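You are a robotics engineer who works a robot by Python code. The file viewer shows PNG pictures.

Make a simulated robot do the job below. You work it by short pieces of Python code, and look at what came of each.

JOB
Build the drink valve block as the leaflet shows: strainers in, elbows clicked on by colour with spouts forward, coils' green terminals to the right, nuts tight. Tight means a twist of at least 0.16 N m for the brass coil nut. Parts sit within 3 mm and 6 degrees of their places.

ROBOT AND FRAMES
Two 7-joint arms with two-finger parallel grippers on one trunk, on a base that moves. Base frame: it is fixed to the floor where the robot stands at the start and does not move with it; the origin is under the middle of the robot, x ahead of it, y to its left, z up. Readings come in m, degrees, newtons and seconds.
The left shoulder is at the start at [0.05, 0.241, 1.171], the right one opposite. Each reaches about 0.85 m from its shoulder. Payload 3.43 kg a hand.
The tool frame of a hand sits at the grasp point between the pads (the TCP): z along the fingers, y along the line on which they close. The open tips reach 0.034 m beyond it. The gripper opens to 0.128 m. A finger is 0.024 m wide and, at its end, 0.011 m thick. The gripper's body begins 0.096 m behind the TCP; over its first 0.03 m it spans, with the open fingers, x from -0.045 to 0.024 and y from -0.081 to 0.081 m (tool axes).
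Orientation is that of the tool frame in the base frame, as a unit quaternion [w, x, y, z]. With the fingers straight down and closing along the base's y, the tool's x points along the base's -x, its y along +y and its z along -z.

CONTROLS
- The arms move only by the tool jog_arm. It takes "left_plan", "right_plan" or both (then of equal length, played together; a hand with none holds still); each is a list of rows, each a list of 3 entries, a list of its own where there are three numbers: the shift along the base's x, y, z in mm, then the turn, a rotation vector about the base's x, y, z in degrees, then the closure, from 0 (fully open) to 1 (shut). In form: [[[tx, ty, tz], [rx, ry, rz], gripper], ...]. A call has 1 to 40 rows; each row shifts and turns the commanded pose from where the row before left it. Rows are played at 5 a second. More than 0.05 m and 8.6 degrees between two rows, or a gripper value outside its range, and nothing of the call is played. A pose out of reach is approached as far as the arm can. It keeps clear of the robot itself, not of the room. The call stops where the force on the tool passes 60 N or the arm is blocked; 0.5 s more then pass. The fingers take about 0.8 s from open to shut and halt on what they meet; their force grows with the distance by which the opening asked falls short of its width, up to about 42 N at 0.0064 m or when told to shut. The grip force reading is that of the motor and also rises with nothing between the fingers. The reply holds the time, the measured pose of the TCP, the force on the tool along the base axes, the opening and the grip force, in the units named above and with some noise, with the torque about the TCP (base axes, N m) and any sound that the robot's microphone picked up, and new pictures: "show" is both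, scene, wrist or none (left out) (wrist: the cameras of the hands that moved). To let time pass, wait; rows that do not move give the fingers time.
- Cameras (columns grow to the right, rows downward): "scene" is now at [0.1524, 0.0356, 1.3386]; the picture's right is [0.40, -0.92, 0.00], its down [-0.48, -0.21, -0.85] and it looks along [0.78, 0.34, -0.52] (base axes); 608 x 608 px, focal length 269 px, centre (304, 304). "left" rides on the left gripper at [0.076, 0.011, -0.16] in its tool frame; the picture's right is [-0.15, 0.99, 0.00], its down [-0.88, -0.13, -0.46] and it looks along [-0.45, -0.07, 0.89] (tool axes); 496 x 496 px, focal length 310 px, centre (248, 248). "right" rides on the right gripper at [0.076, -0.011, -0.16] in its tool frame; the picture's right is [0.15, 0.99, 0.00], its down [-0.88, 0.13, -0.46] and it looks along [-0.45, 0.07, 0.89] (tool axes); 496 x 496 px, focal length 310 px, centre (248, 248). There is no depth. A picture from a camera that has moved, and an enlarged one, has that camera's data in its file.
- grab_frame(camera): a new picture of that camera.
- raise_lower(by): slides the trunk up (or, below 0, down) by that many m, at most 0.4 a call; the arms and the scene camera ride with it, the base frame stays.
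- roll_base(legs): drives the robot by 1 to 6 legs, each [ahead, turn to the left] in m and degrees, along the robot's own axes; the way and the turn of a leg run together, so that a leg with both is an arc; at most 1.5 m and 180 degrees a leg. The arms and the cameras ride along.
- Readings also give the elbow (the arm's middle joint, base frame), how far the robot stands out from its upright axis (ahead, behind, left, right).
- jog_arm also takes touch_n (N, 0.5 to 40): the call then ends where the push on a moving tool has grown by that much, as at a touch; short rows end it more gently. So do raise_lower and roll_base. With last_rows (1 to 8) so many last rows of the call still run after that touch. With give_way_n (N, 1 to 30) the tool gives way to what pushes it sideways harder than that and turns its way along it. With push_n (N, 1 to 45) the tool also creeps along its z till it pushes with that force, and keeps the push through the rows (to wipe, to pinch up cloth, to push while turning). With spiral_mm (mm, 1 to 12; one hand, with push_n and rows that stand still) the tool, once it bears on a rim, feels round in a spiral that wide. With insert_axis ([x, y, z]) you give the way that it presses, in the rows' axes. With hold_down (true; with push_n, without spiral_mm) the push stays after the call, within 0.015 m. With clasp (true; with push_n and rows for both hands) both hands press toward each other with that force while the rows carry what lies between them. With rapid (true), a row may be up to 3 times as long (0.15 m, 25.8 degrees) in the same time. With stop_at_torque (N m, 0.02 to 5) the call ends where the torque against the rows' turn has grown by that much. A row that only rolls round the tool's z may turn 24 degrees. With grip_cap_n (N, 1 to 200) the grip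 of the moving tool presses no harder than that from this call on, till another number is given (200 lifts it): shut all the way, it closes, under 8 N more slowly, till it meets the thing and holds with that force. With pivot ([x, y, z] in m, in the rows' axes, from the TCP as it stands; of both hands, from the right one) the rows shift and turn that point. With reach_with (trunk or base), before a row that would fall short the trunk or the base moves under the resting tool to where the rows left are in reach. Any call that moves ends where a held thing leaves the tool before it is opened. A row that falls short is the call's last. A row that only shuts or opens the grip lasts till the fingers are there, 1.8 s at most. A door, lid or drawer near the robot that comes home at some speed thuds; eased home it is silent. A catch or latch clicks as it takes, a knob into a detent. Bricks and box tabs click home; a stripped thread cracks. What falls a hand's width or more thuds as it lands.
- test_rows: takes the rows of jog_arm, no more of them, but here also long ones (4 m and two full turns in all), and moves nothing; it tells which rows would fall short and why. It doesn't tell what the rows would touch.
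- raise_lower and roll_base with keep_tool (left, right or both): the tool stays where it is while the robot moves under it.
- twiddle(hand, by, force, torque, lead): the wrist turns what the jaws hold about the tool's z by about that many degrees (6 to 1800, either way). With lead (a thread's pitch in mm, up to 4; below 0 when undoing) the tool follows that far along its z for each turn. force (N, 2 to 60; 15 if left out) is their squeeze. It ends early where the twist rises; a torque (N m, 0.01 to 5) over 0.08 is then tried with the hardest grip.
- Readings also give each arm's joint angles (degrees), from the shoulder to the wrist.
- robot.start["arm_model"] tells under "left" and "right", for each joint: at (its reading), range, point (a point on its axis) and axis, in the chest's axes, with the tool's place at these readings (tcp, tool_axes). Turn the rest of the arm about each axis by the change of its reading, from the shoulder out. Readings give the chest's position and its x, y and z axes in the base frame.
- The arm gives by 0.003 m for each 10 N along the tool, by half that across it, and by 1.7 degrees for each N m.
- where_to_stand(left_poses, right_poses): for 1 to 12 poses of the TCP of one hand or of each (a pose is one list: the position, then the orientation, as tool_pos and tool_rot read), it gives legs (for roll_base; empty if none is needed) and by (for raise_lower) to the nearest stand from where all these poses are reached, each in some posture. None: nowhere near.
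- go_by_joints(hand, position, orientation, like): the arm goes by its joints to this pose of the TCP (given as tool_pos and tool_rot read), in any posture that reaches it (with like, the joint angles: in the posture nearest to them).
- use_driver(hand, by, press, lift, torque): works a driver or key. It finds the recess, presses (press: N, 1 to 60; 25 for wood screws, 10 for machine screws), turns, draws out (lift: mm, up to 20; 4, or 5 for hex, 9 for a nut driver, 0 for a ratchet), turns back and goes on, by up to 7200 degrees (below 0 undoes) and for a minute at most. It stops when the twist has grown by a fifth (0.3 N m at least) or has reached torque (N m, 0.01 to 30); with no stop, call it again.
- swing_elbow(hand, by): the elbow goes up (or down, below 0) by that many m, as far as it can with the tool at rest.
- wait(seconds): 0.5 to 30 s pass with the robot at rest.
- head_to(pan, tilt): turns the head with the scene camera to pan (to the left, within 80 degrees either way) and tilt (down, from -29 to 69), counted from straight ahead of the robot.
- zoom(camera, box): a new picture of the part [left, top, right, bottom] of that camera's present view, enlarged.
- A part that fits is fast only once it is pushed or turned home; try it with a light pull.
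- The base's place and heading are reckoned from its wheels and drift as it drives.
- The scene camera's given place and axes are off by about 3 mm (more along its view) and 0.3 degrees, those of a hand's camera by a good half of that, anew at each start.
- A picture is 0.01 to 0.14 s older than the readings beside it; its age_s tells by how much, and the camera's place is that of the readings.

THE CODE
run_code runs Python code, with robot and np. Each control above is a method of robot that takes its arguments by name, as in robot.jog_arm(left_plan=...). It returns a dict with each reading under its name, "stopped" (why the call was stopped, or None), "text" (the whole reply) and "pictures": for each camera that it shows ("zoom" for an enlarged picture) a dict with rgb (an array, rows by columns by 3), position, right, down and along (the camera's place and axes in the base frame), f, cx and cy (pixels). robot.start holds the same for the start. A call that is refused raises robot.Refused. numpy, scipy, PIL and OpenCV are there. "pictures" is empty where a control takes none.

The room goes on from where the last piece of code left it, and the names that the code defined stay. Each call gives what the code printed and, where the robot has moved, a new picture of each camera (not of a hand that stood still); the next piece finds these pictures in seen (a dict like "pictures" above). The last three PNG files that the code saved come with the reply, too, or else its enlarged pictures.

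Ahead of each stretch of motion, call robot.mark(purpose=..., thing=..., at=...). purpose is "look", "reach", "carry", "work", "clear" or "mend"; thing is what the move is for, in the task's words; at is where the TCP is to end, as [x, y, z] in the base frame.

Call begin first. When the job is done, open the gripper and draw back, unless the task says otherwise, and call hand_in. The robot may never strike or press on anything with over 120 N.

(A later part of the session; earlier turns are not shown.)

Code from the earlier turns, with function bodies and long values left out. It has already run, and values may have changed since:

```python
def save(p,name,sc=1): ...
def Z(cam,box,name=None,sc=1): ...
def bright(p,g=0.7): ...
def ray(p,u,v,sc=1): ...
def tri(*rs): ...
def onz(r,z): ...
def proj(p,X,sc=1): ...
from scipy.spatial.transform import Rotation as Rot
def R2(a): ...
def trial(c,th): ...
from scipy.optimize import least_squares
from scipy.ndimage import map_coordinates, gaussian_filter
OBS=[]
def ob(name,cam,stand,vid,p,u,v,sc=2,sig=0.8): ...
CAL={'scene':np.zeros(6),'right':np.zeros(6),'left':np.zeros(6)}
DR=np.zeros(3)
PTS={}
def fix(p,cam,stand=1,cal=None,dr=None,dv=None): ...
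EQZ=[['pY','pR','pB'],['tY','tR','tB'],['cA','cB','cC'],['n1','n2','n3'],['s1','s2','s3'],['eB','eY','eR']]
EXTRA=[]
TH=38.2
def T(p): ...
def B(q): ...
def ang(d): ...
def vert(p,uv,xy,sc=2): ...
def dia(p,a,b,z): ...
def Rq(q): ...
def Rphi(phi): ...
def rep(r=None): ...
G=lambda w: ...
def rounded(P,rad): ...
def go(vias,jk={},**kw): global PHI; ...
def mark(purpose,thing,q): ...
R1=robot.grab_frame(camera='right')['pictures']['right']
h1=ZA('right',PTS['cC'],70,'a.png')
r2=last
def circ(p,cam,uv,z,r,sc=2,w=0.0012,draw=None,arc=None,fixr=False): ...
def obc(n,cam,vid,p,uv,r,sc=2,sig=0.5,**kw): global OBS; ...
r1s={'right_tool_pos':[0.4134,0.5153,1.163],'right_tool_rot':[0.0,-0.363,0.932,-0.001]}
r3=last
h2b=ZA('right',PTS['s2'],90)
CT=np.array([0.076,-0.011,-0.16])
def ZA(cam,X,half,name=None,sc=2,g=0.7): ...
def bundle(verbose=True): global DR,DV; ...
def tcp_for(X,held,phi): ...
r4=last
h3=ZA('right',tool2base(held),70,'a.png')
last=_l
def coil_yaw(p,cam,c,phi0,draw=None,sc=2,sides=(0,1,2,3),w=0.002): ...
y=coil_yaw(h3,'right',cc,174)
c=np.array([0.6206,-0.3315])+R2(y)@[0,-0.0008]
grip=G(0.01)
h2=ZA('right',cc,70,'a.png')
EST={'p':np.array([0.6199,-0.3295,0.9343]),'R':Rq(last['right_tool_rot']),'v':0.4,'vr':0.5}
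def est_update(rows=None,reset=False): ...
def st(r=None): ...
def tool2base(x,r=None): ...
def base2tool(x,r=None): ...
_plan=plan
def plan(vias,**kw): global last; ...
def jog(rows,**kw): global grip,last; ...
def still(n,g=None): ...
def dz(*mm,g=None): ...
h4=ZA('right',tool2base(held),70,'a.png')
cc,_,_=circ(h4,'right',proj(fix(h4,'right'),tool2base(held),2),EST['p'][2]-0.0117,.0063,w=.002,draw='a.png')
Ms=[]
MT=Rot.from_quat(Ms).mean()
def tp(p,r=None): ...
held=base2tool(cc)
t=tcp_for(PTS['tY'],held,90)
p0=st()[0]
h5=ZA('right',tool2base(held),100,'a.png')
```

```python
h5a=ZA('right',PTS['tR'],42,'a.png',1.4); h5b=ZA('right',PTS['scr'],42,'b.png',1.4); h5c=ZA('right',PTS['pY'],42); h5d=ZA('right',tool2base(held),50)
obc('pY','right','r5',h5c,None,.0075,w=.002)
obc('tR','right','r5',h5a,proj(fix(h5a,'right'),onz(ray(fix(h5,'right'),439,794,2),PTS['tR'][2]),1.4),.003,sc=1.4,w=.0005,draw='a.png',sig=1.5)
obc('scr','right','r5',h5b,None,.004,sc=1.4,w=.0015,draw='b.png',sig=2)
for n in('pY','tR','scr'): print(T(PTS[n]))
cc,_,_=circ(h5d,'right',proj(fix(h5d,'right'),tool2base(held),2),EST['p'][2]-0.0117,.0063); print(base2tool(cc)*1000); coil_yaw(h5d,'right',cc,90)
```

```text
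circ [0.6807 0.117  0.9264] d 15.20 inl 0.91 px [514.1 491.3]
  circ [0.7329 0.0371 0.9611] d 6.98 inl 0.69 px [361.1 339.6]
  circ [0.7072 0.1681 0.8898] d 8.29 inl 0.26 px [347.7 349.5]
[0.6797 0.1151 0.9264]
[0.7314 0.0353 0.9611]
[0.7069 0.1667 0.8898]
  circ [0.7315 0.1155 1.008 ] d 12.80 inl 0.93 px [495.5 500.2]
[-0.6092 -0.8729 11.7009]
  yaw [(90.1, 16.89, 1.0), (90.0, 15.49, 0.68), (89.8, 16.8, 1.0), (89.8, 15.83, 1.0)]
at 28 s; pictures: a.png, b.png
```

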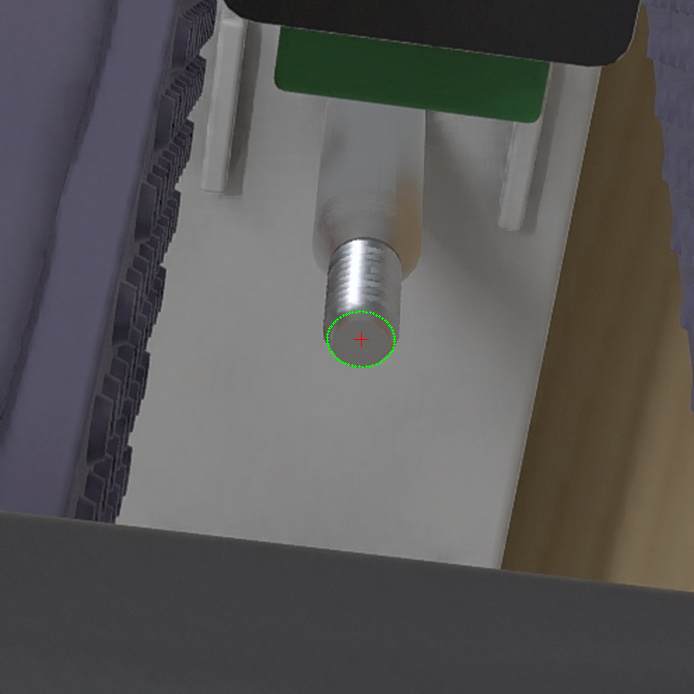

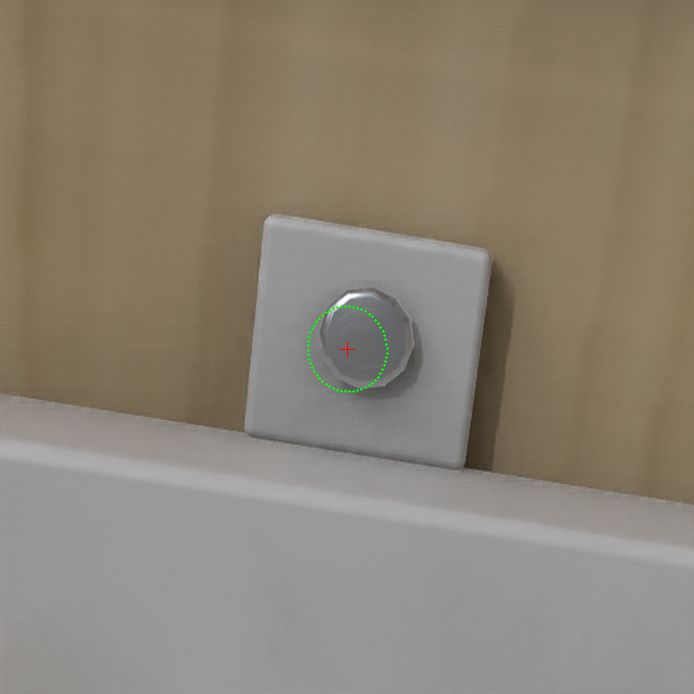

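```python
OBS[:]=[o for o in OBS if not(o[0] in('scr','tR') and o[3]=='r5')]
ob('tR','right',1,'r5',h5a,362,341,1.4,1.5)
def toolcam(p,cal=None):
    M=MT.as_matrix(); q={k:p[k] for k in p}; q.update(position=CT,right=M[:,0],down=M[:,1],along=M[:,2]); return fix(q,'right',1,cal)
FK={'f':310,'cx':248,'cy':248}; HK={k:h5d[k] for k in('f','cx','cy')}
FUV=[(617/744*180,150+156/744*180),(617/744*180,150+296/744*180),(316+121/744*180,180+150/744*180),(316+79/744*180,180+275/744*180)]
def fing(P,cal):
    q=toolcam(FK,cal); X=np.array([onz(ray(q,*uv),0.0345) for uv in FUV]); m=X.mean(0)
    c=onz(ray(toolcam(HK,cal),495.5,500.2,2),0.0117)
    return [m[1]/.0003,m[0]/.0005,c[1]/.0003,(np.linalg.norm(P['pY']-P['pB'])-0.16)/.0003]
EXTRA[:]=[fing]
print(fing(PTS,CAL)); bundle(); print(fing(PTS,CAL))
def relocate(dv):
    cam=tool2base(CT); Q=Rot.from_rotvec(dv[3:]); EST['R']=Q*EST['R']; p=T(cam+dv[:3]-EST['R'].apply(CT))
    print('  reloc',((p-EST['p'])*1000).round(2),np.degrees(dv[3:]).round(2)); EST['p']=p; EST['v']=0.02; EST['vr']=0.05
relocate(DV['r5'])
held=onz(ray(toolcam(HK),495.5,500.2,2),0.0117); print(held,st(),tcp_for(PTS['tY'],held,90))
d=T(PTS['pY']-PTS['pB']); print(ang(d))
```

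```text
[np.float64(-2.308141474534897), np.float64(-0.024063523498228656), np.float64(-2.911252693500027), np.float64(-0.986337061996967)]
cost 16.283237917504323 n 222
scene [ 0.286  -0.0599 -0.7908] [ 0.008  -0.0723 -0.0345] sd [0.982  1.2427 1.3194]
right [ 0.9653 -0.4149  0.3043] [ 0.0098 -0.0569 -0.1017] sd [0.4064 0.5836 1.2905]
l0 [ 0.61 -0.03 -0.23] [ 0.07 -0.01  0.01]
r0 [-0.35  0.42 -0.05] [0.   0.05 0.04]
r1 [0.24 0.03 0.44] [ 0.01 -0.03  0.02]
r2 [-0.11 -0.24 -0.33] [-0.01  0.01 -0.07]
r3 [0.16 0.24 0.26] [ 0.01 -0.01  0.05]
r5 [-0.36 -0.09 -0.28] [-0.01  0.01 -0.02]
s0 [-0.3  -0.39  0.14] [-0.03 -0.02 -0.01]
s1 [ 0.07  0.07 -0.03] [0.01 0.   0.  ]
cA [ 0.8116 -0.1888  0.9211] [0.86 0.47 1.3 ]
cB [ 0.6859 -0.3827  0.9211] [0.77 0.55 1.3 ]
cC [ 0.6199 -0.329   0.9211] [0.58 0.45 1.29]
eB [ 0.7153 -0.2165  0.9198] [1.53 0.71 1.69]
eR [ 0.7912 -0.3812  0.9198] [2.08 0.86 1.69]
eY [ 0.7066 -0.2932  0.9198] [1.64 0.74 1.69]
n1 [ 0.8112 -0.2592  0.9031] [0.88 0.49 1.29]
n2 [ 0.6569 -0.1891  0.9031] [0.54 0.43 1.29]
n3 [ 0.6212 -0.4039  0.903 ] [0.65 0.52 1.3 ]
pB [ 0.6812 -0.044   0.9248] [0.54 0.42 1.29]
pR [0.6812 0.036  0.9248] [0.51 0.42 1.29]
pY [0.6811 0.116  0.9248] [0.52 0.44 1.29]
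s1 [ 0.6186 -0.1994  0.913 ] [0.54 0.43 1.26]
s2 [ 0.6203 -0.2393  0.913 ] [0.53 0.42 1.26]
s3 [ 0.6219 -0.2794  0.913 ] [0.54 0.42 1.26]
scr [0.7084 0.1677 0.8881] [0.73 0.74 1.82]
tB [ 0.7332 -0.044   0.9594] [0.57 0.42 1.31]
tR [0.7331 0.036  0.9594] [0.55 0.42 1.31]
tY [0.733  0.116  0.9594] [0.56 0.45 1.31]
[np.float64(0.02288888193762347), np.float64(-0.6917770657437067), np.float64(-0.5968692477119862), np.float64(-0.032868185784185044)]
  reloc [-0.43 -0.09 -0.29] [-0.01  0.01 -0.02]
[-0.0009 -0.0002  0.0117] (array([0.732 , 0.116 , 1.0194]), np.float64(90.01259728961104), array([ 0.01  , -0.1201])) [0.7332 0.1169 0.9594]
90.04369376842057
at 28 s; pictures: none, as the robot has not moved
```

```python
t=tcp_for(PTS['tY'],held,90)
def down_rows(t,z_mid,z_end,phi,slow=0.008,step=5.0,fine=2.0):
    rows,_=plan([[t[0],t[1],z_mid]],phi=phi,v=step/1000,acc=0.02)
    D=(z_mid-z_end-slow)*1000
    if D>0: n=int(np.ceil(D/step)); rows+=dz(*[-D/n]*n)
    else: slow=z_mid-z_end
    n=int(np.ceil(slow*1000/fine-1e-6)); rows+=dz(*[-slow*1000/n]*n)
    return rows
mark('carry','coil',[t[0],t[1],0.959])
jog(down_rows(t,1.010,0.956,90),touch_n=6)
h6=ZA('right',tool2base(held),70,'a.png',1.6); s6=ZA('scene',PTS['tY'],50,'c.png',1.4)
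```

```text
t 31.6 tcp [0.7316 0.117  0.9613] phi 89.7 tilt [-0.05  0.36] F [-0.6  3.4  0.4] M [ 0.033  0.025 -0.01 ] open 0.0312 gf 41.8 
  j [96.7, 21.4, -93.8, 93.2, -83.7, 87.9, -13.9] elb [ 0.641 -0.172  1.206] chest 1.1699 stop: stopped in row 16 (right hand): the force on the tool changed by as much as was asked; the commanded pose now lies on the row's line, as far along as the tool got
  > right joints allow a turn about the tool's z of: [190.0, -150.0]
  > stopped in row 16 (right hand): the force on the tool changed by as much as was asked; the commanded pose now lies on the row's line, as far along as the tool got
at 32 s; pictures: scene, right, a.png, c.png
```

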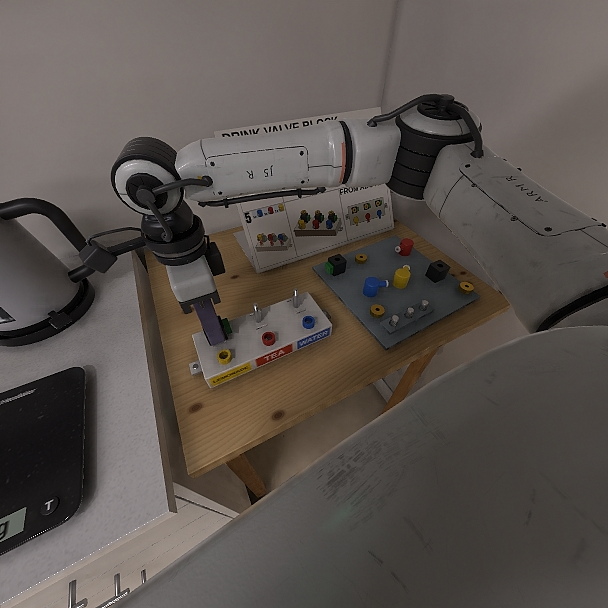

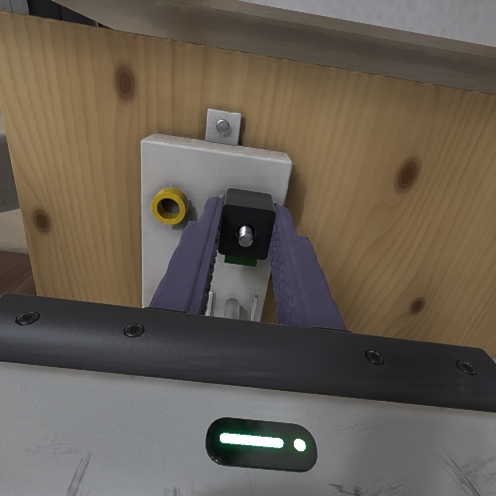

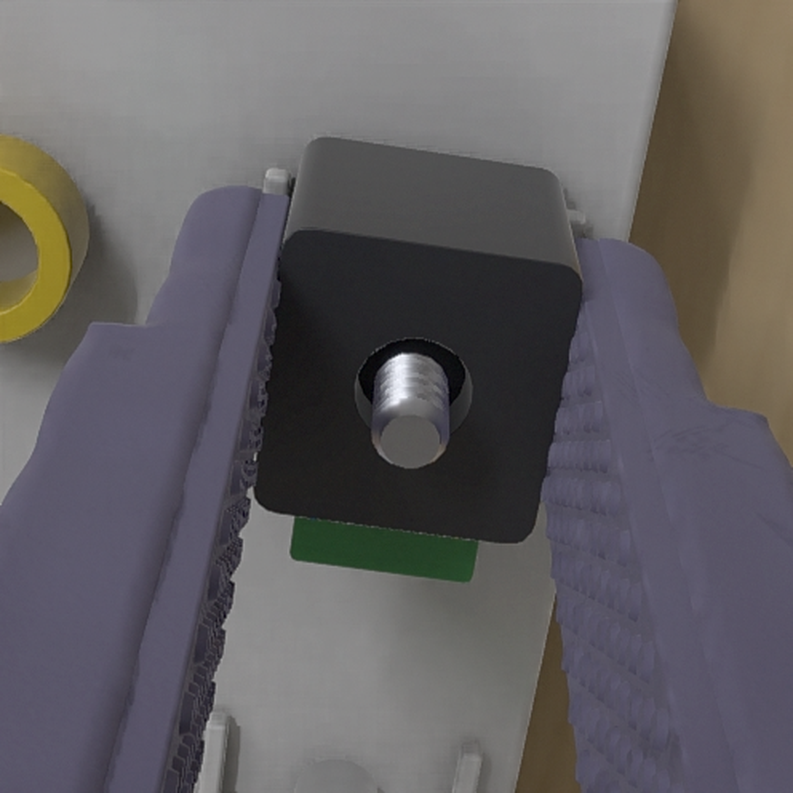

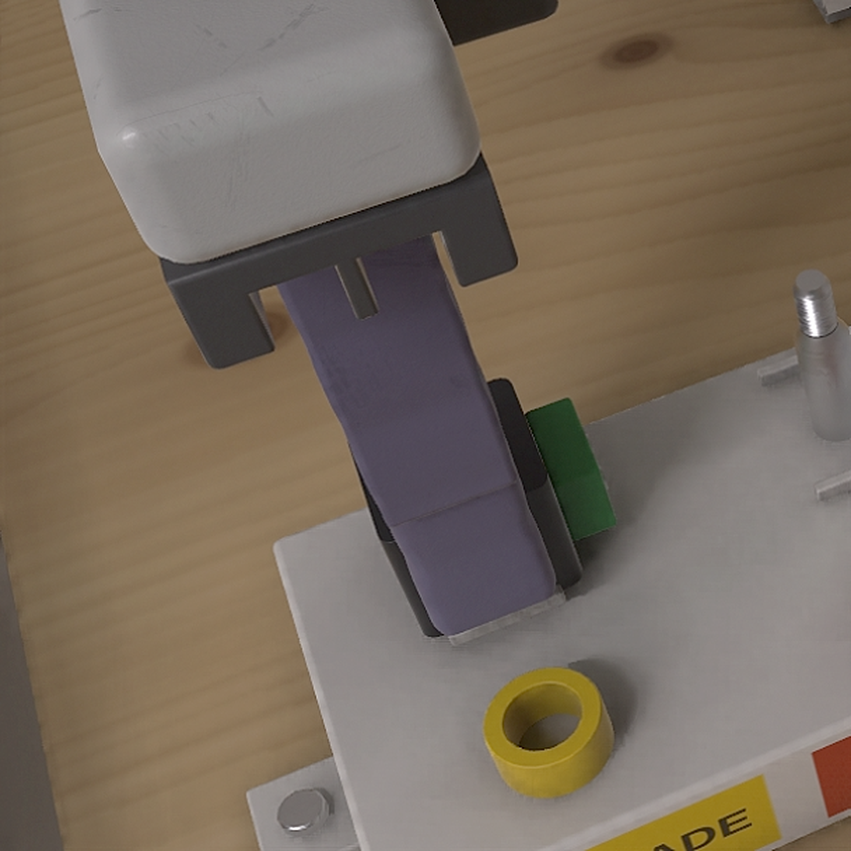

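```python
def jog(rows,**kw):
    global last,grip
    last=robot.jog_arm(right_plan=rows,**kw); grip=rows[-1][2]; rep(last); s=last['stopped']
    if s and "row's line" in s:
        for sh,w,_ in rows: EST['p']=EST['p']+T(np.array(sh)/1000); EST['R']=Rot.from_rotvec(np.radians(w))*EST['R']
        EST['p'][2]=last['right_tool_pos'][2]; EST['v']=0.3
    else: est_update(rows,reset=bool(s) or any(k in kw for k in('push_n','give_way_n')))
    return last
def rep(r=None):
    r=r or last; p,ph,tl=st(r)
    print('t',r['clock'],'tcp',p,'phi %.1f'%ph,'tilt',tl.round(2),'F',T(r['right_wrist_force']).round(1),'M',T(r['right_torque']).round(3),'open',r['right_opening'],'gf',r['right_grip_force'],'j7',r['right_joint angles'][6],'elb',T(r['right_elbow']).round(3))
    known=('clock','left_','right_tool','right_wrist_force:','right_torque:','right_opening','right_grip_force','right_joint','right joints allow','right_elbow','trunk travel','robot x','stands out','chest ','head pan')
    for ln in r['text'].split('\n'):
        if not ln.startswith(known): print('  >',ln)
def locate(obs,sp=(.001,.001,.001),sr=0.0015):
    """obs: (X_base, pic, uv (sc 2), sigma px)"""
    def f(x):
        r=[]
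        for X,p,uv,sg in obs: r+=list((proj(fix(p,'right',dv=x),X)-np.array(uv)/2)/sg)
        return np.r_[r,x[:3]/sp,x[3:]/sr]
    s=least_squares(f,np.zeros(6),x_scale=1e-3); print('  res',s.fun.round(1)); relocate(s.x); return s.x
def see(n,r,half=42,w=.002,name=None,sig=0.7,**kw):
    p=ZA('right',PTS[n],half,name); c,rr,u=circ(p,'right',proj(fix(p,'right'),PTS[n],2),PTS[n][2],r,w=w,draw=name,**kw); return (PTS[n],p,u,sig)
EST.update(p=np.array([t[0],t[1],0.9595]),R=Rphi(90))
h6=tp(h6)
q=toolcam(h6); cc,_,_=circ(h6,'right',(413,391),EST['p'][2]-0.0117,.0063,sc=1.6,arc=[(-20,200)]); hc=base2tool(cc); print(hc*1000)
print('post top tool z',vert(q,(410,441),hc,1.6))
locate([see('pY',.0075),(PTS['tY'],h6,np.array([410,441])*2/1.6,1)],sp=(.001,.001,.002)); print(st())
```

```text
circ [0.7331 0.1159 0.9478] d 12.50 inl 0.88 px [414.  394.2]
[-0.9217 -0.1196 11.7   ]
post top tool z 0.00027621699495194996
  circ [0.6811 0.1156 0.9248] d 15.11 inl 0.93 px [499.9 495.6]
  res [ 0.1 -0.6 -0.2  1.2 -0.2  0.6  0.5  0.6  0.1 -0.5]
  reloc [0.21 0.71 0.96] [ 0.05  0.01 -0.05]
(array([0.7334, 0.1176, 0.9605]), np.float64(89.95275364087058), array([0.0266, 0.0431]))
at 32 s; pictures: 103_zoom.png
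```

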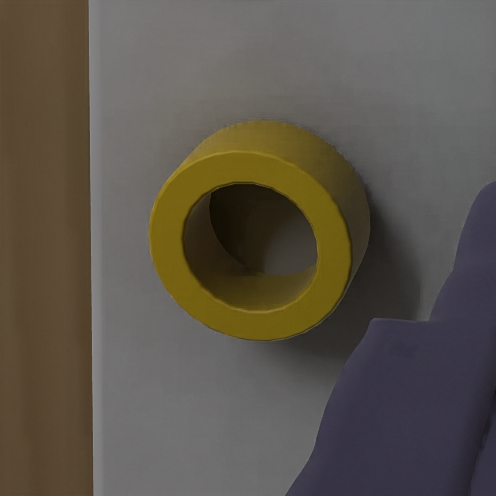

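```python
def release(w,thing):
    p=st()[0]; mark('clear',thing,p+[0,0,0.05]); jog(still(1,G(w)))
def travel(q,phi,zt,purpose,thing,zend=None,**kw):
    p0=st()[0]; mark(purpose,thing,[q[0],q[1],q[2] if zend is None else zend])
    k=dict(rs=(0.035,0.01),v=0.04,acc=0.01); k.update(kw)
    return go([[p0[0],p0[1],zt],[q[0],q[1],zt],list(q)],phi=phi,**k)
release(0.046,'coil')
c=T(PTS['cB'])
travel([c[0],c[1],0.972],91,1.04,'reach','coil',0.932)
o1=see('cB',.0063,half=70,name='a.png',w=.003)
cc,_,_=circ(o1[1],'right',o1[2],PTS['cB'][2],.0063); y=coil_yaw(o1[1],'right',cc,91); print(c)
```

```text
t 32.3 tcp [0.7345 0.1136 0.9608] phi 89.7 tilt [-0.41  0.06] F [-0.4 -0.6  0.6] M [ 0.008 -0.006 -0.01 ] open 0.046 gf 0.1 j7 -14.1 elb [ 0.641 -0.171  1.204]
  > right_mean force: [-1.42, 1.34, 0.32]
  innov [ 1.1 -4.   0.3] [-0.26  0.35 -0.26]
t 36.7 tcp [ 0.6875 -0.3849  0.9729] phi 90.9 tilt [0.05 0.15] F [ 0.9  0.6 -0.1] M [-0.033 -0.025  0.01 ] open 0.046 gf 0.1 j7 -83.0 elb [ 0.387 -0.408  1.172]
  innov [ 1.6 -2.2  0.9] [ 0.15  0.05 -0.13]
  circ [ 0.684  -0.3812  0.9211] d 12.66 inl 0.97 px [498.6 511.4]
  circ [ 0.684  -0.3812  0.9211] d 12.66 inl 0.96 px [498.7 511.5]
  yaw [(91.2, 17.02, 1.0), (90.8, 15.88, 1.0), (92.6, 16.87, 0.57), (90.9, 15.79, 1.0)]
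[ 0.6859 -0.3827  0.9211]
at 37 s; pictures: scene, right, a.png
```

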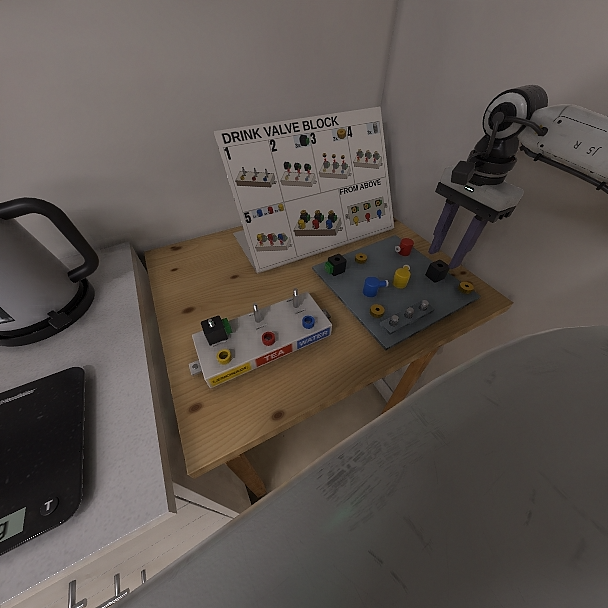

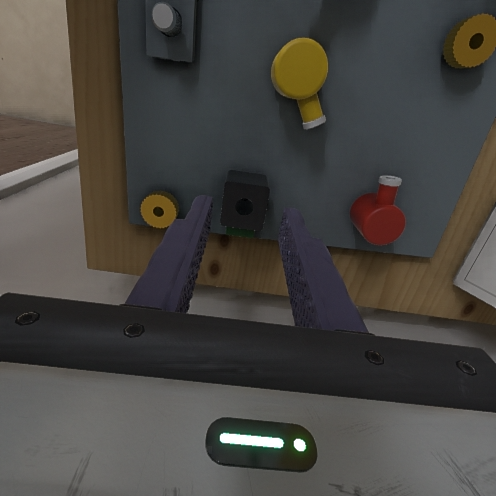

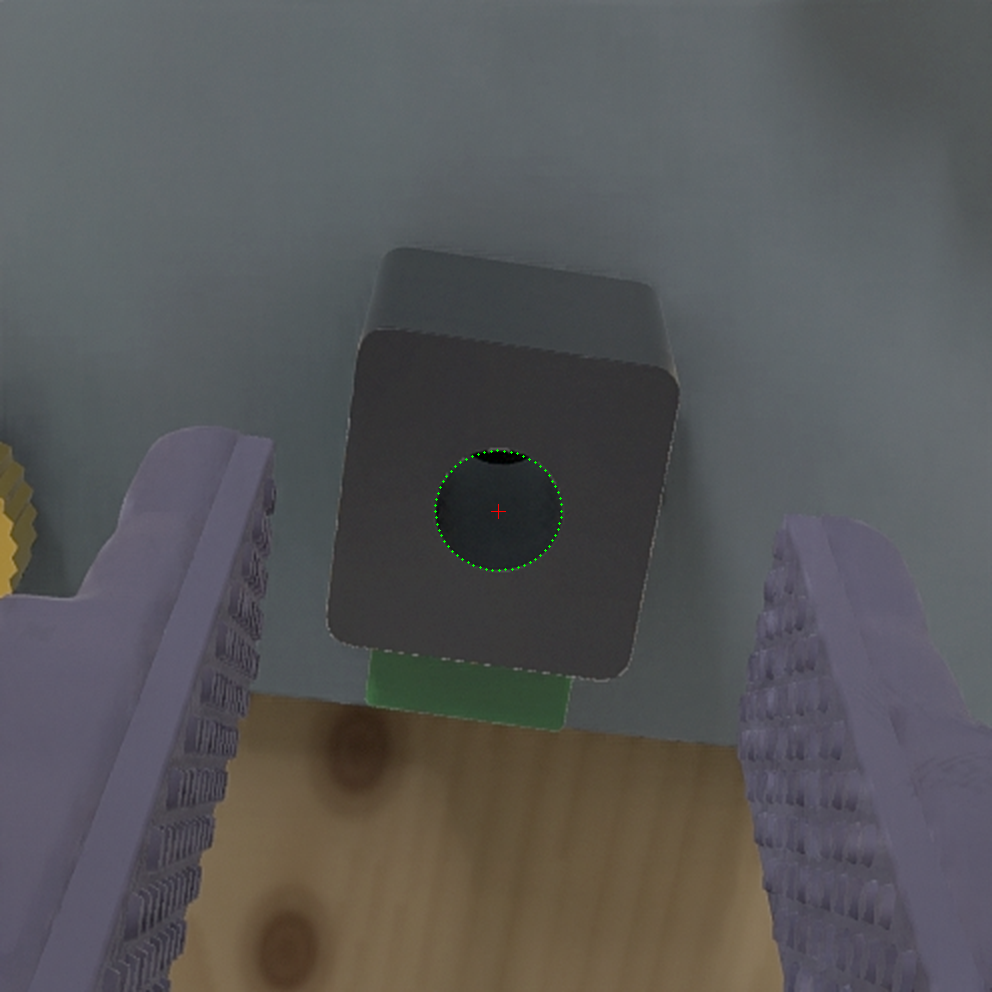

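```python
def addview(vid,lst):
    for n,o in lst: ob(n,'right',1,vid,o[1],*o[2],2,o[3])
addview('r6',[('cB',o1),('n3',see('n3',.00425,w=.003)),('n1',see('n1',.00425,w=.003)),('s3',see('s3',.00575,w=.003,name='b.png'))])
for n in ('n3','n1','s3'): print(T(PTS[n]))
bundle(False); relocate(DV['r6']); print(CAL['right'],T(PTS['cB']),st())
```

```text
circ [ 0.6192 -0.4024  0.903 ] d 8.61 inl 1.00 px [501.3 517.1]
  circ [ 0.8086 -0.2577  0.9031] d 8.63 inl 1.00 px [760.5 487.5]
  circ [ 0.621  -0.2787  0.913 ] d 13.62 inl 0.50 px [525.6 209.4]
[ 0.6212 -0.4039  0.903 ]
[ 0.8112 -0.2592  0.9031]
[ 0.6219 -0.2794  0.913 ]
cost 30.02234269988446 n 236
  reloc [ 0.69 -0.42  0.67] [-0.01 -0.01  0.07]
[ 0.0007 -0.0004  0.0006  0.0012  0.0008 -0.0006] [ 0.6849 -0.3817  0.9211] (array([ 0.6867, -0.3832,  0.9727]), np.float64(91.05505667701959), array([ 0.0069, -0.0063]))
at 37 s; pictures: b.png
```

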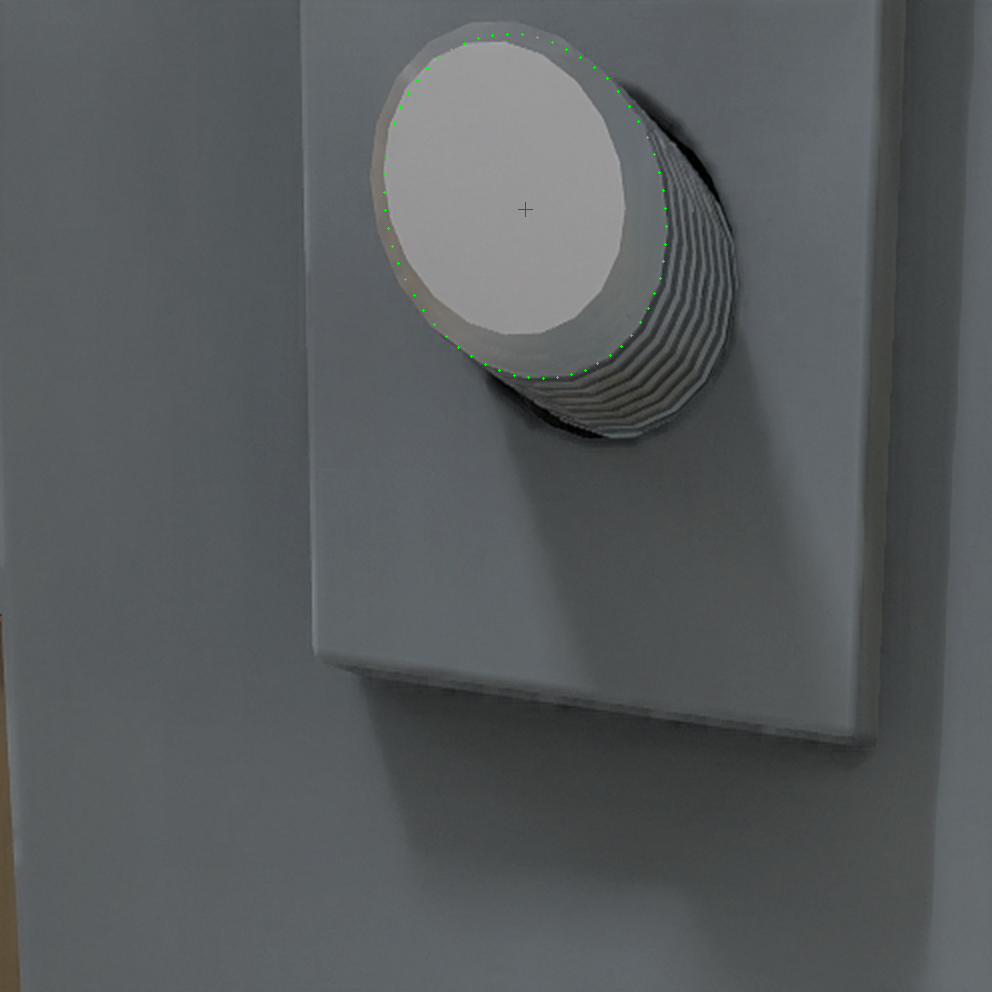

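```python
def est_from(p):
    M=Rot.from_matrix(np.stack([p['right'],p['down'],p['along']],1)); EST['R']=M*MT.inv(); EST['p']=T(np.array(p['position'])-EST['R'].apply(CT))
est_from(o1[1])
p=ZA('right',PTS['s3'],42); obc('s3','right','r6',p,(505,187),.00575,w=.0005)
import types
def _b2(verbose=False):
    global DR,DV
    names=sorted({o[0] for o in OBS}); vids=sorted({o[3] for o in OBS})
    x0=np.r_[CAL['scene'],CAL['right'],CAL['left'],DR,np.concatenate([DV.get(v,np.zeros(6)) for v in vids]),np.concatenate([PTS[n] for n in names])]
    nv=21+6*len(vids)
    GR={v:[i for i,o in enumerate(OBS) if o[3]==v] for v in vids}
    K=np.array([[o[4]['f'],o[4]['cx'],o[4]['cy'],o[5],o[6],o[7]] for o in OBS]); NI=np.array([names.index(o[0]) for o in OBS])
    def un(x): return {'scene':x[:6],'right':x[6:12],'left':x[12:18]},x[18:21],dict(zip(vids,x[21:nv].reshape(-1,6))),dict(zip(names,x[nv:].reshape(-1,3)))
    def f(x):
        cal,dr,dv,P=un(x); E=np.zeros((len(OBS),2)); PP=x[nv:].reshape(-1,3)
        for v,ii in GR.items():
            o=OBS[ii[0]]; q=fix(o[4],o[1],o[2],cal,dr,dv[v]); q.update(f=1,cx=0,cy=0); k=K[ii]
            E[ii]=(proj(q,PP[NI[ii]])*k[:,:1]+k[:,1:3]-k[:,3:5])/k[:,5:]
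        res=list(E.ravel())
        for c,k in (('scene',1),('right',.6),('left',.6)): res+=list(cal[c]/(k*np.array([.002,.002,.004,.004,.004,.004])))
        res+=list(dr/[.01,.01,.03])
        for v in vids: res+=list(dv[v]/(np.array([.001]*3+[.002]*3)))
        for g in EQZ:
            g=[n for n in g if n in P]
            for a in g[1:]: res.append((P[a][2]-P[g[0]][2])/.00005)
        res+=list((P['pY']+P['pB']-2*P['pR'])/.00005)+list((P['tY']-P['pY']-P['tR']+P['pR'])/.00005)+list((P['tB']-P['pB']-P['tR']+P['pR'])/.00005)
        for e in EXTRA: res+=list(e(P,cal))
        return np.array(res)
    s=least_squares(f,x0,x_scale=0.001,loss='soft_l1',f_scale=2,max_nfev=25)
    cal,DR,DV,P=un(s.x); CAL.update(cal); PTS.update(P)
    sd=np.sqrt(np.diag(np.linalg.pinv(s.jac.T@s.jac)))
    print('cost',s.cost,'n',len(s.fun))
    for i,o in enumerate(OBS):
        if np.abs(s.fun[2*i:2*i+2]).max()>2.5: print('big',o[0],o[3],s.fun[2*i:2*i+2])
    if verbose:
        for i,c in enumerate(('scene','right')): print(c,CAL[c][:3]*1000,np.degrees(CAL[c][3:]),'sd',sd[6*i:6*i+3]*1000)
        for v in vids: print(v,(T(DV[v][:3])*1000).round(2),np.degrees(DV[v][3:]).round(2))
        for i,n in enumerate(names): print(n,T(PTS[n]),(sd[nv+3*i:nv+3*i+3]*1000).round(2))
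bundle=_b2
bundle(True); relocate(DV['r6'])
c=T(PTS['cB']); assert np.linalg.norm(c[:2]-st()[0][:2])<0.004
def grab(c,z,phi,thing,cap=200):
    mark('reach',thing,[c[0],c[1],z]); z0=st()[0][2]
    go([[c[0],c[1],z0-0.012],[c[0],c[1],z]],phi=phi,v=0.015,acc=0.008,rad=0.01)
    jog(still(1,1.0),grip_cap_n=cap)
def inhand(n,r,half=50,name=None,zt=None,**kw):
    X=PTS[n] if zt is None else tool2base([0,0,zt])
    p=ZA('right',X,half,name); cc,_,_=circ(p,'right',proj(fix(p,'right'),X,2),X[2],r,draw=name,**{'w':.002,**kw}); h=base2tool(cc); print('  held',(h*1000).round(2)); return h
grab(c,c[2]+0.009,91,'coil')
held=inhand('cB',.0063)
assert abs(last['right_opening']-0.0312)<0.001
t=tcp_for(PTS['tR'],held,90)
travel([t[0],t[1],1.016],90,1.036,'carry','coil',0.957,v=0.034,acc=0.006)
o1=see('pR',.0075,w=.003,name='a.png'); o2=see('pY',.0075,w=.003); print(T(PTS['pR']),T(PTS['pY']))
```

```text
circ [ 0.6201 -0.278   0.9128] d 11.54 inl 1.00 px [516.4 190.3]
cost 14.66781868824888 n 236
scene [ 0.3831 -0.3222 -1.224 ] [-0.0296 -0.0561 -0.0229] sd [1.1476 1.2519 1.5245]
right [ 0.9051 -0.4093 -0.0224] [ 0.0482 -0.0113 -0.0438] sd [0.3883 0.5646 1.3625]
l0 [ 0.53 -0.03 -0.22] [ 0.06 -0.01 -0.01]
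r0 [-0.42  0.38 -0.12] [-0.01  0.06  0.04]
r1 [0.23 0.06 0.78] [ 0.02 -0.05  0.04]
r2 [-0.3   0.15 -0.48] [-0.01  0.02 -0.07]
r3 [-0.06  0.66  0.17] [0.   0.01 0.08]
r5 [-0.82 -0.32 -0.48] [-0.02  0.02 -0.04]
r6 [ 0.94 -0.92  0.27] [ 0.   -0.07 -0.02]
s0 [-0.14 -0.34  0.09] [-0.02 -0.02  0.  ]
s1 [0.15 0.22 0.01] [0.02 0.02 0.  ]
cA [ 0.8109 -0.1884  0.9215] [0.94 0.63 1.42]
cB [ 0.6852 -0.382   0.9215] [0.84 0.63 1.42]
cC [ 0.6193 -0.3284  0.9215] [0.75 0.58 1.42]
eB [ 0.7146 -0.216   0.9201] [1.6  0.8  1.79]
eR [ 0.7903 -0.3805  0.9201] [2.14 0.94 1.79]
eY [ 0.7059 -0.2926  0.9201] [1.72 0.82 1.79]
n1 [ 0.8102 -0.2585  0.9035] [0.88 0.63 1.43]
n2 [ 0.6563 -0.1887  0.9035] [0.73 0.56 1.43]
n3 [ 0.6205 -0.4031  0.9035] [0.82 0.67 1.43]
pB [ 0.6808 -0.0437  0.9252] [0.78 0.6  1.4 ]
pR [0.6807 0.0363 0.9252] [0.77 0.62 1.4 ]
pY [0.6807 0.1163 0.9252] [0.8  0.67 1.4 ]
s1 [ 0.6181 -0.1989  0.9135] [0.71 0.56 1.4 ]
s2 [ 0.6197 -0.2388  0.9135] [0.71 0.55 1.4 ]
s3 [ 0.6213 -0.2788  0.9135] [0.72 0.55 1.4 ]
scr [0.708  0.168  0.8885] [0.98 0.95 1.91]
tB [ 0.7327 -0.0437  0.9598] [0.81 0.6  1.41]
tR [0.7326 0.0363 0.9598] [0.81 0.63 1.41]
tY [0.7326 0.1163 0.9598] [0.84 0.68 1.41]
  reloc [ 1.08 -1.04  0.34] [ 0.   -0.07 -0.02]
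t 37.9 tcp [ 0.6833 -0.3831  0.9298] phi 90.9 tilt [0.05 0.15] F [ 0.1 -0.5 -0.3] M [-0.024  0.019  0.01 ] open 0.046 gf 0.0 j7 -82.5 elb [ 0.382 -0.408  1.173]
  innov [-1.9 -1.1 -0.7] [ 0.15  0.05 -0.13]
t 38.9 tcp [ 0.6832 -0.3831  0.9298] phi 90.9 tilt [0.05 0.15] F [-0.3  0.4 -0.8] M [-0.019 -0.024  0.02 ] open 0.0312 gf 41.9 j7 -82.5 elb [ 0.381 -0.407  1.171]
  > right_mean force: [0.04, 0.08, 0.04]
  innov [-2.  -1.1 -0.6] [ 0.14  0.05 -0.12]
  circ [ 0.6851 -0.3826  0.9215] d 12.77 inl 0.90 px [449.  505.8]
  held [-0.44  0.07  8.94]
t 43.4 tcp [0.7331 0.0369 1.0159] phi 90.2 tilt [-0.05 -0.15] F [ 0.2  0.2 -0.7] M [-0.048 -0.013  0.   ] open 0.0312 gf 42.1 j7 -19.2 elb [ 0.617 -0.237  1.205]
  innov [ 0.5  0.1 -0.1] [-0.15 -0.05  0.21]
  circ [0.6812 0.0357 0.9252] d 15.10 inl 0.85 px [494.4 514.3]
  circ [0.6816 0.1159 0.9252] d 15.21 inl 0.83 px [491.8 513.1]
[0.6807 0.0363 0.9252] [0.6807 0.1163 0.9252]
at 43 s; pictures: scene, right, a.png
```

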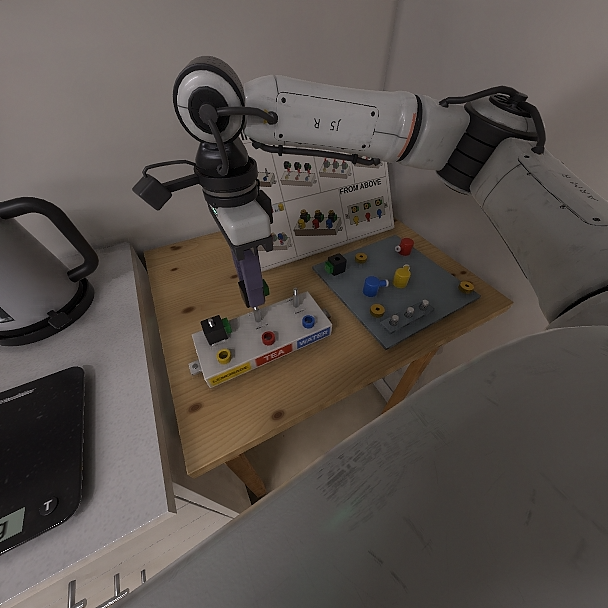

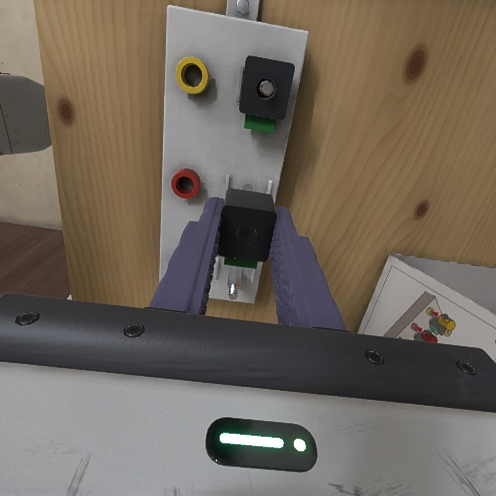

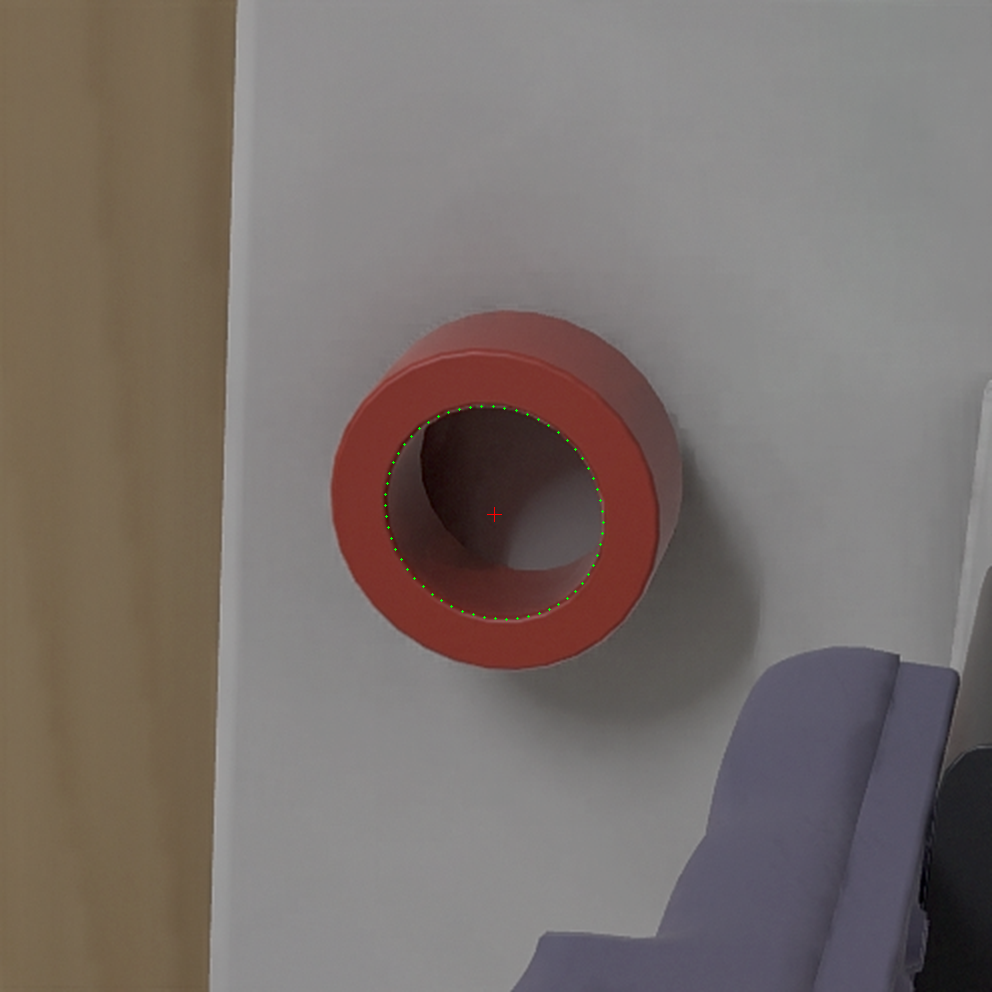

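```python
v7={'pR':o1,'pY':o2}; v7p=[ZA('right',PTS['tY'],42,'b.png',1.4),ZA('right',PTS['tB'],42)]
print(proj(fix(v7p[0],'right'),PTS['tY'],1.4))
locate([o1,o2])
held=inhand('cB',.0063,zt=held[2]); t=tcp_for(PTS['tR'],held,90)
zc=0.9605-0.0117+held[2]
mark('carry','coil',[t[0],t[1],zc])
jog(down_rows(t,1.008,zc-0.004,90),touch_n=6)
h6=ZA('right',tool2base(held),70,'a.png',1.6); print(zc,proj(toolcam(h6),held-[0,0,0.0114],1.6))
```

```text
[325.7301 351.0299]
  res [ 1.1 -0.1 -1.   0.  -0.8 -0.1 -0.3  0.2  0.4  1.3]
  reloc [-0.61  0.49 -0.35] [0.01 0.04 0.11]
  circ [0.732  0.0369 1.0067] d 12.88 inl 0.91 px [488.5 514.5]
  held [-0.35  0.04  8.94]
t 46.9 tcp [0.7329 0.0356 0.9575] phi 89.8 tilt [ 0.05 -0.1 ] F [-0.2  0.2  0.1] M [0.033 0.025 0.01 ] open 0.0312 gf 41.9 j7 -18.7 elb [ 0.617 -0.241  1.176]
  innov [ 0.3 -1.1  3.8] [-0.05 -0.1  -0.15]
0.9577383055029955 [391.7312 466.4154]
at 47 s; pictures: scene, right, b.png, a.png
```

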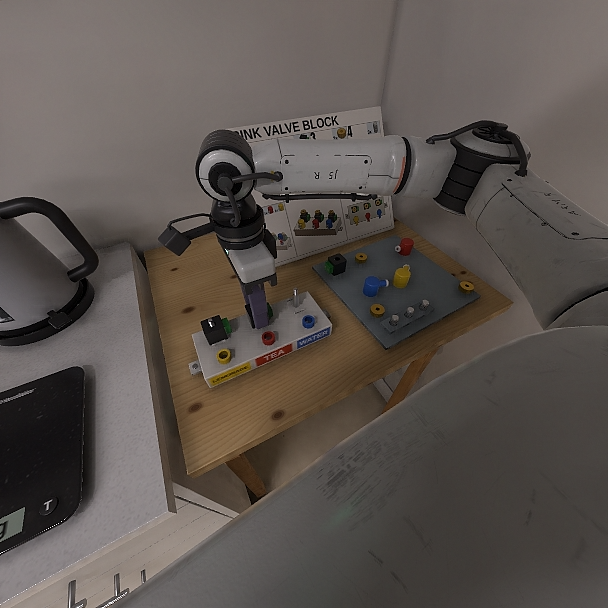

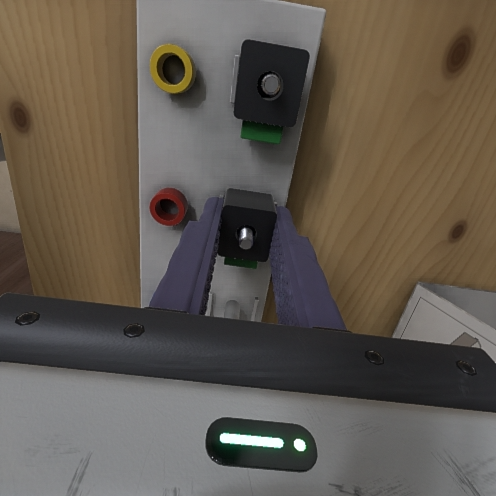

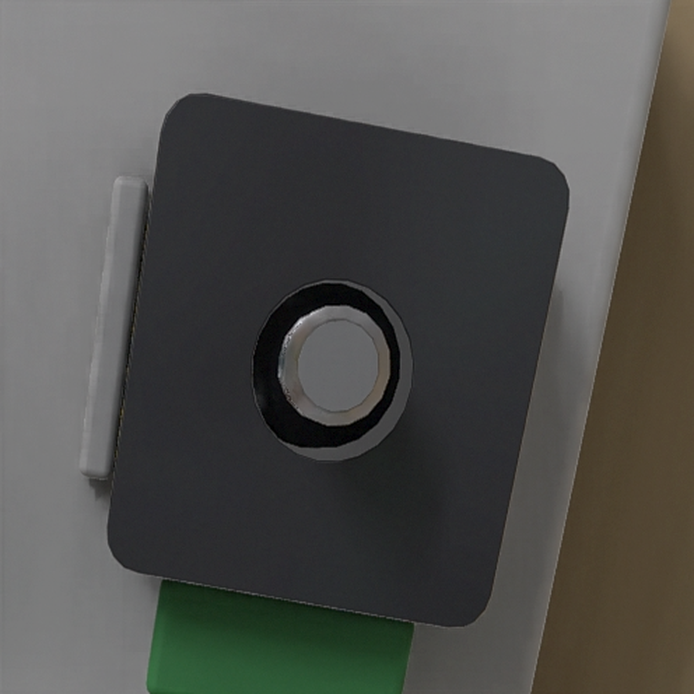

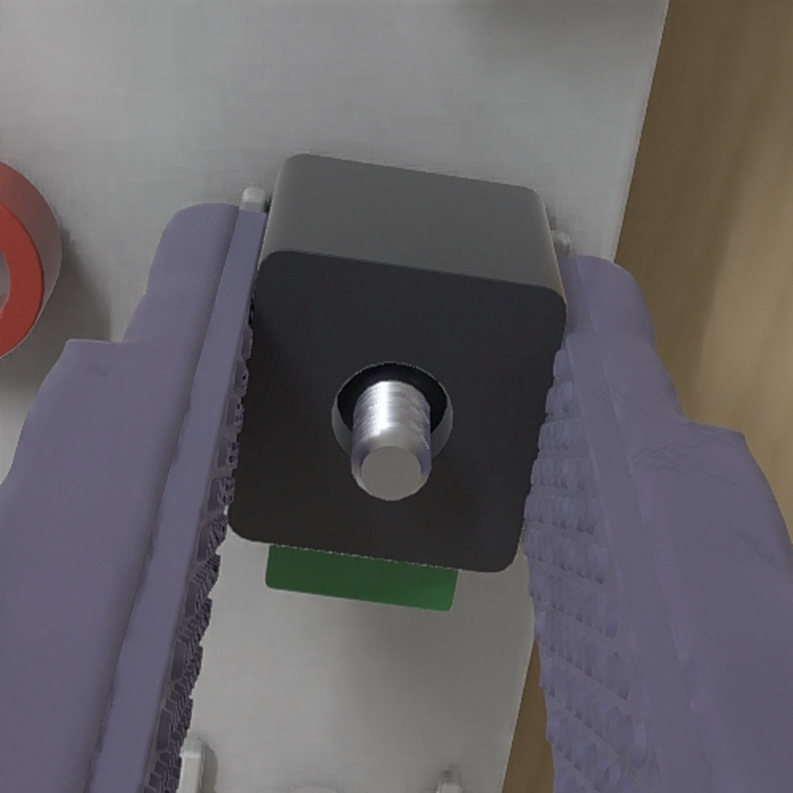

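```python
EST['p'][2]=0.957
release(0.046,'coil')
locate([see('pR',.0075,w=.003),see('pY',.0075,w=.003)],sp=(.001,.001,.003))
c=T(PTS['cA'])
travel([c[0],c[1],0.972],92,1.03,'reach','coil',0.931,rad=0.04)
o1=see('cA',.0063,half=70,name='a.png',w=.003)
cc,_,_=circ(o1[1],'right',o1[2],PTS['cA'][2],.0063); y=coil_yaw(o1[1],'right',cc,92); print(c)
t=T(PTS['tB']); rows,_=plan([[c[0],c[1],1.036],[t[0],t[1],1.036],[t[0],t[1],0.957]],phi=-90,dphi=-182,rs=(0.01,0.06)); print(robot.test_rows(right_plan=rows)['text'])
```

```text
t 47.6 tcp [0.7313 0.0361 0.9549] phi 89.8 tilt [ 0.05 -0.1 ] F [ 0.5  0.5 -0.4] M [ 0.008 -0.006  0.02 ] open 0.0463 gf 0.1 j7 -18.7 elb [ 0.618 -0.24   1.174]
  > right_mean force: [-0.18, 0.06, 0.86]
  innov [-1.3 -0.5 -2.1] [-0.05 -0.1  -0.14]
  circ [0.6803 0.0357 0.9252] d 15.29 inl 0.91 px [472.6 499. ]
  circ [0.68   0.1166 0.9252] d 15.37 inl 0.95 px [470.8 518. ]
  res [-0.8 -0.1  0.7  0.1  0.3 -0.1 -0.7 -0.2 -0.3 -1.3]
  reloc [ 0.06 -0.34 -2.11] [-0.02 -0.02 -0.11]
t 50.7 tcp [ 0.8109 -0.1903  0.9713] phi 92.1 tilt [-0.1  0.2] F [ 0.2 -0.5 -1.1] M [ 0.012  0.016 -0.01 ] open 0.0463 gf 0.1 j7 -60.2 elb [ 0.544 -0.332  1.175]
  innov [-0.  -1.9 -0.7] [0.1  0.21 0.11]
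  circ [ 0.8107 -0.1884  0.9215] d 12.67 inl 0.88 px [491.7 504. ]
  circ [ 0.8107 -0.1884  0.9215] d 12.67 inl 0.89 px [491.7 504.1]
  yaw [(92.7, 16.87, 1.0), (92.2, 15.84, 1.0), (92.4, 16.78, 1.0), (92.2, 15.83, 1.0)]
[ 0.8109 -0.1884  0.9215]
every row is in reach
at 51 s; pictures: scene, right, a.png
```

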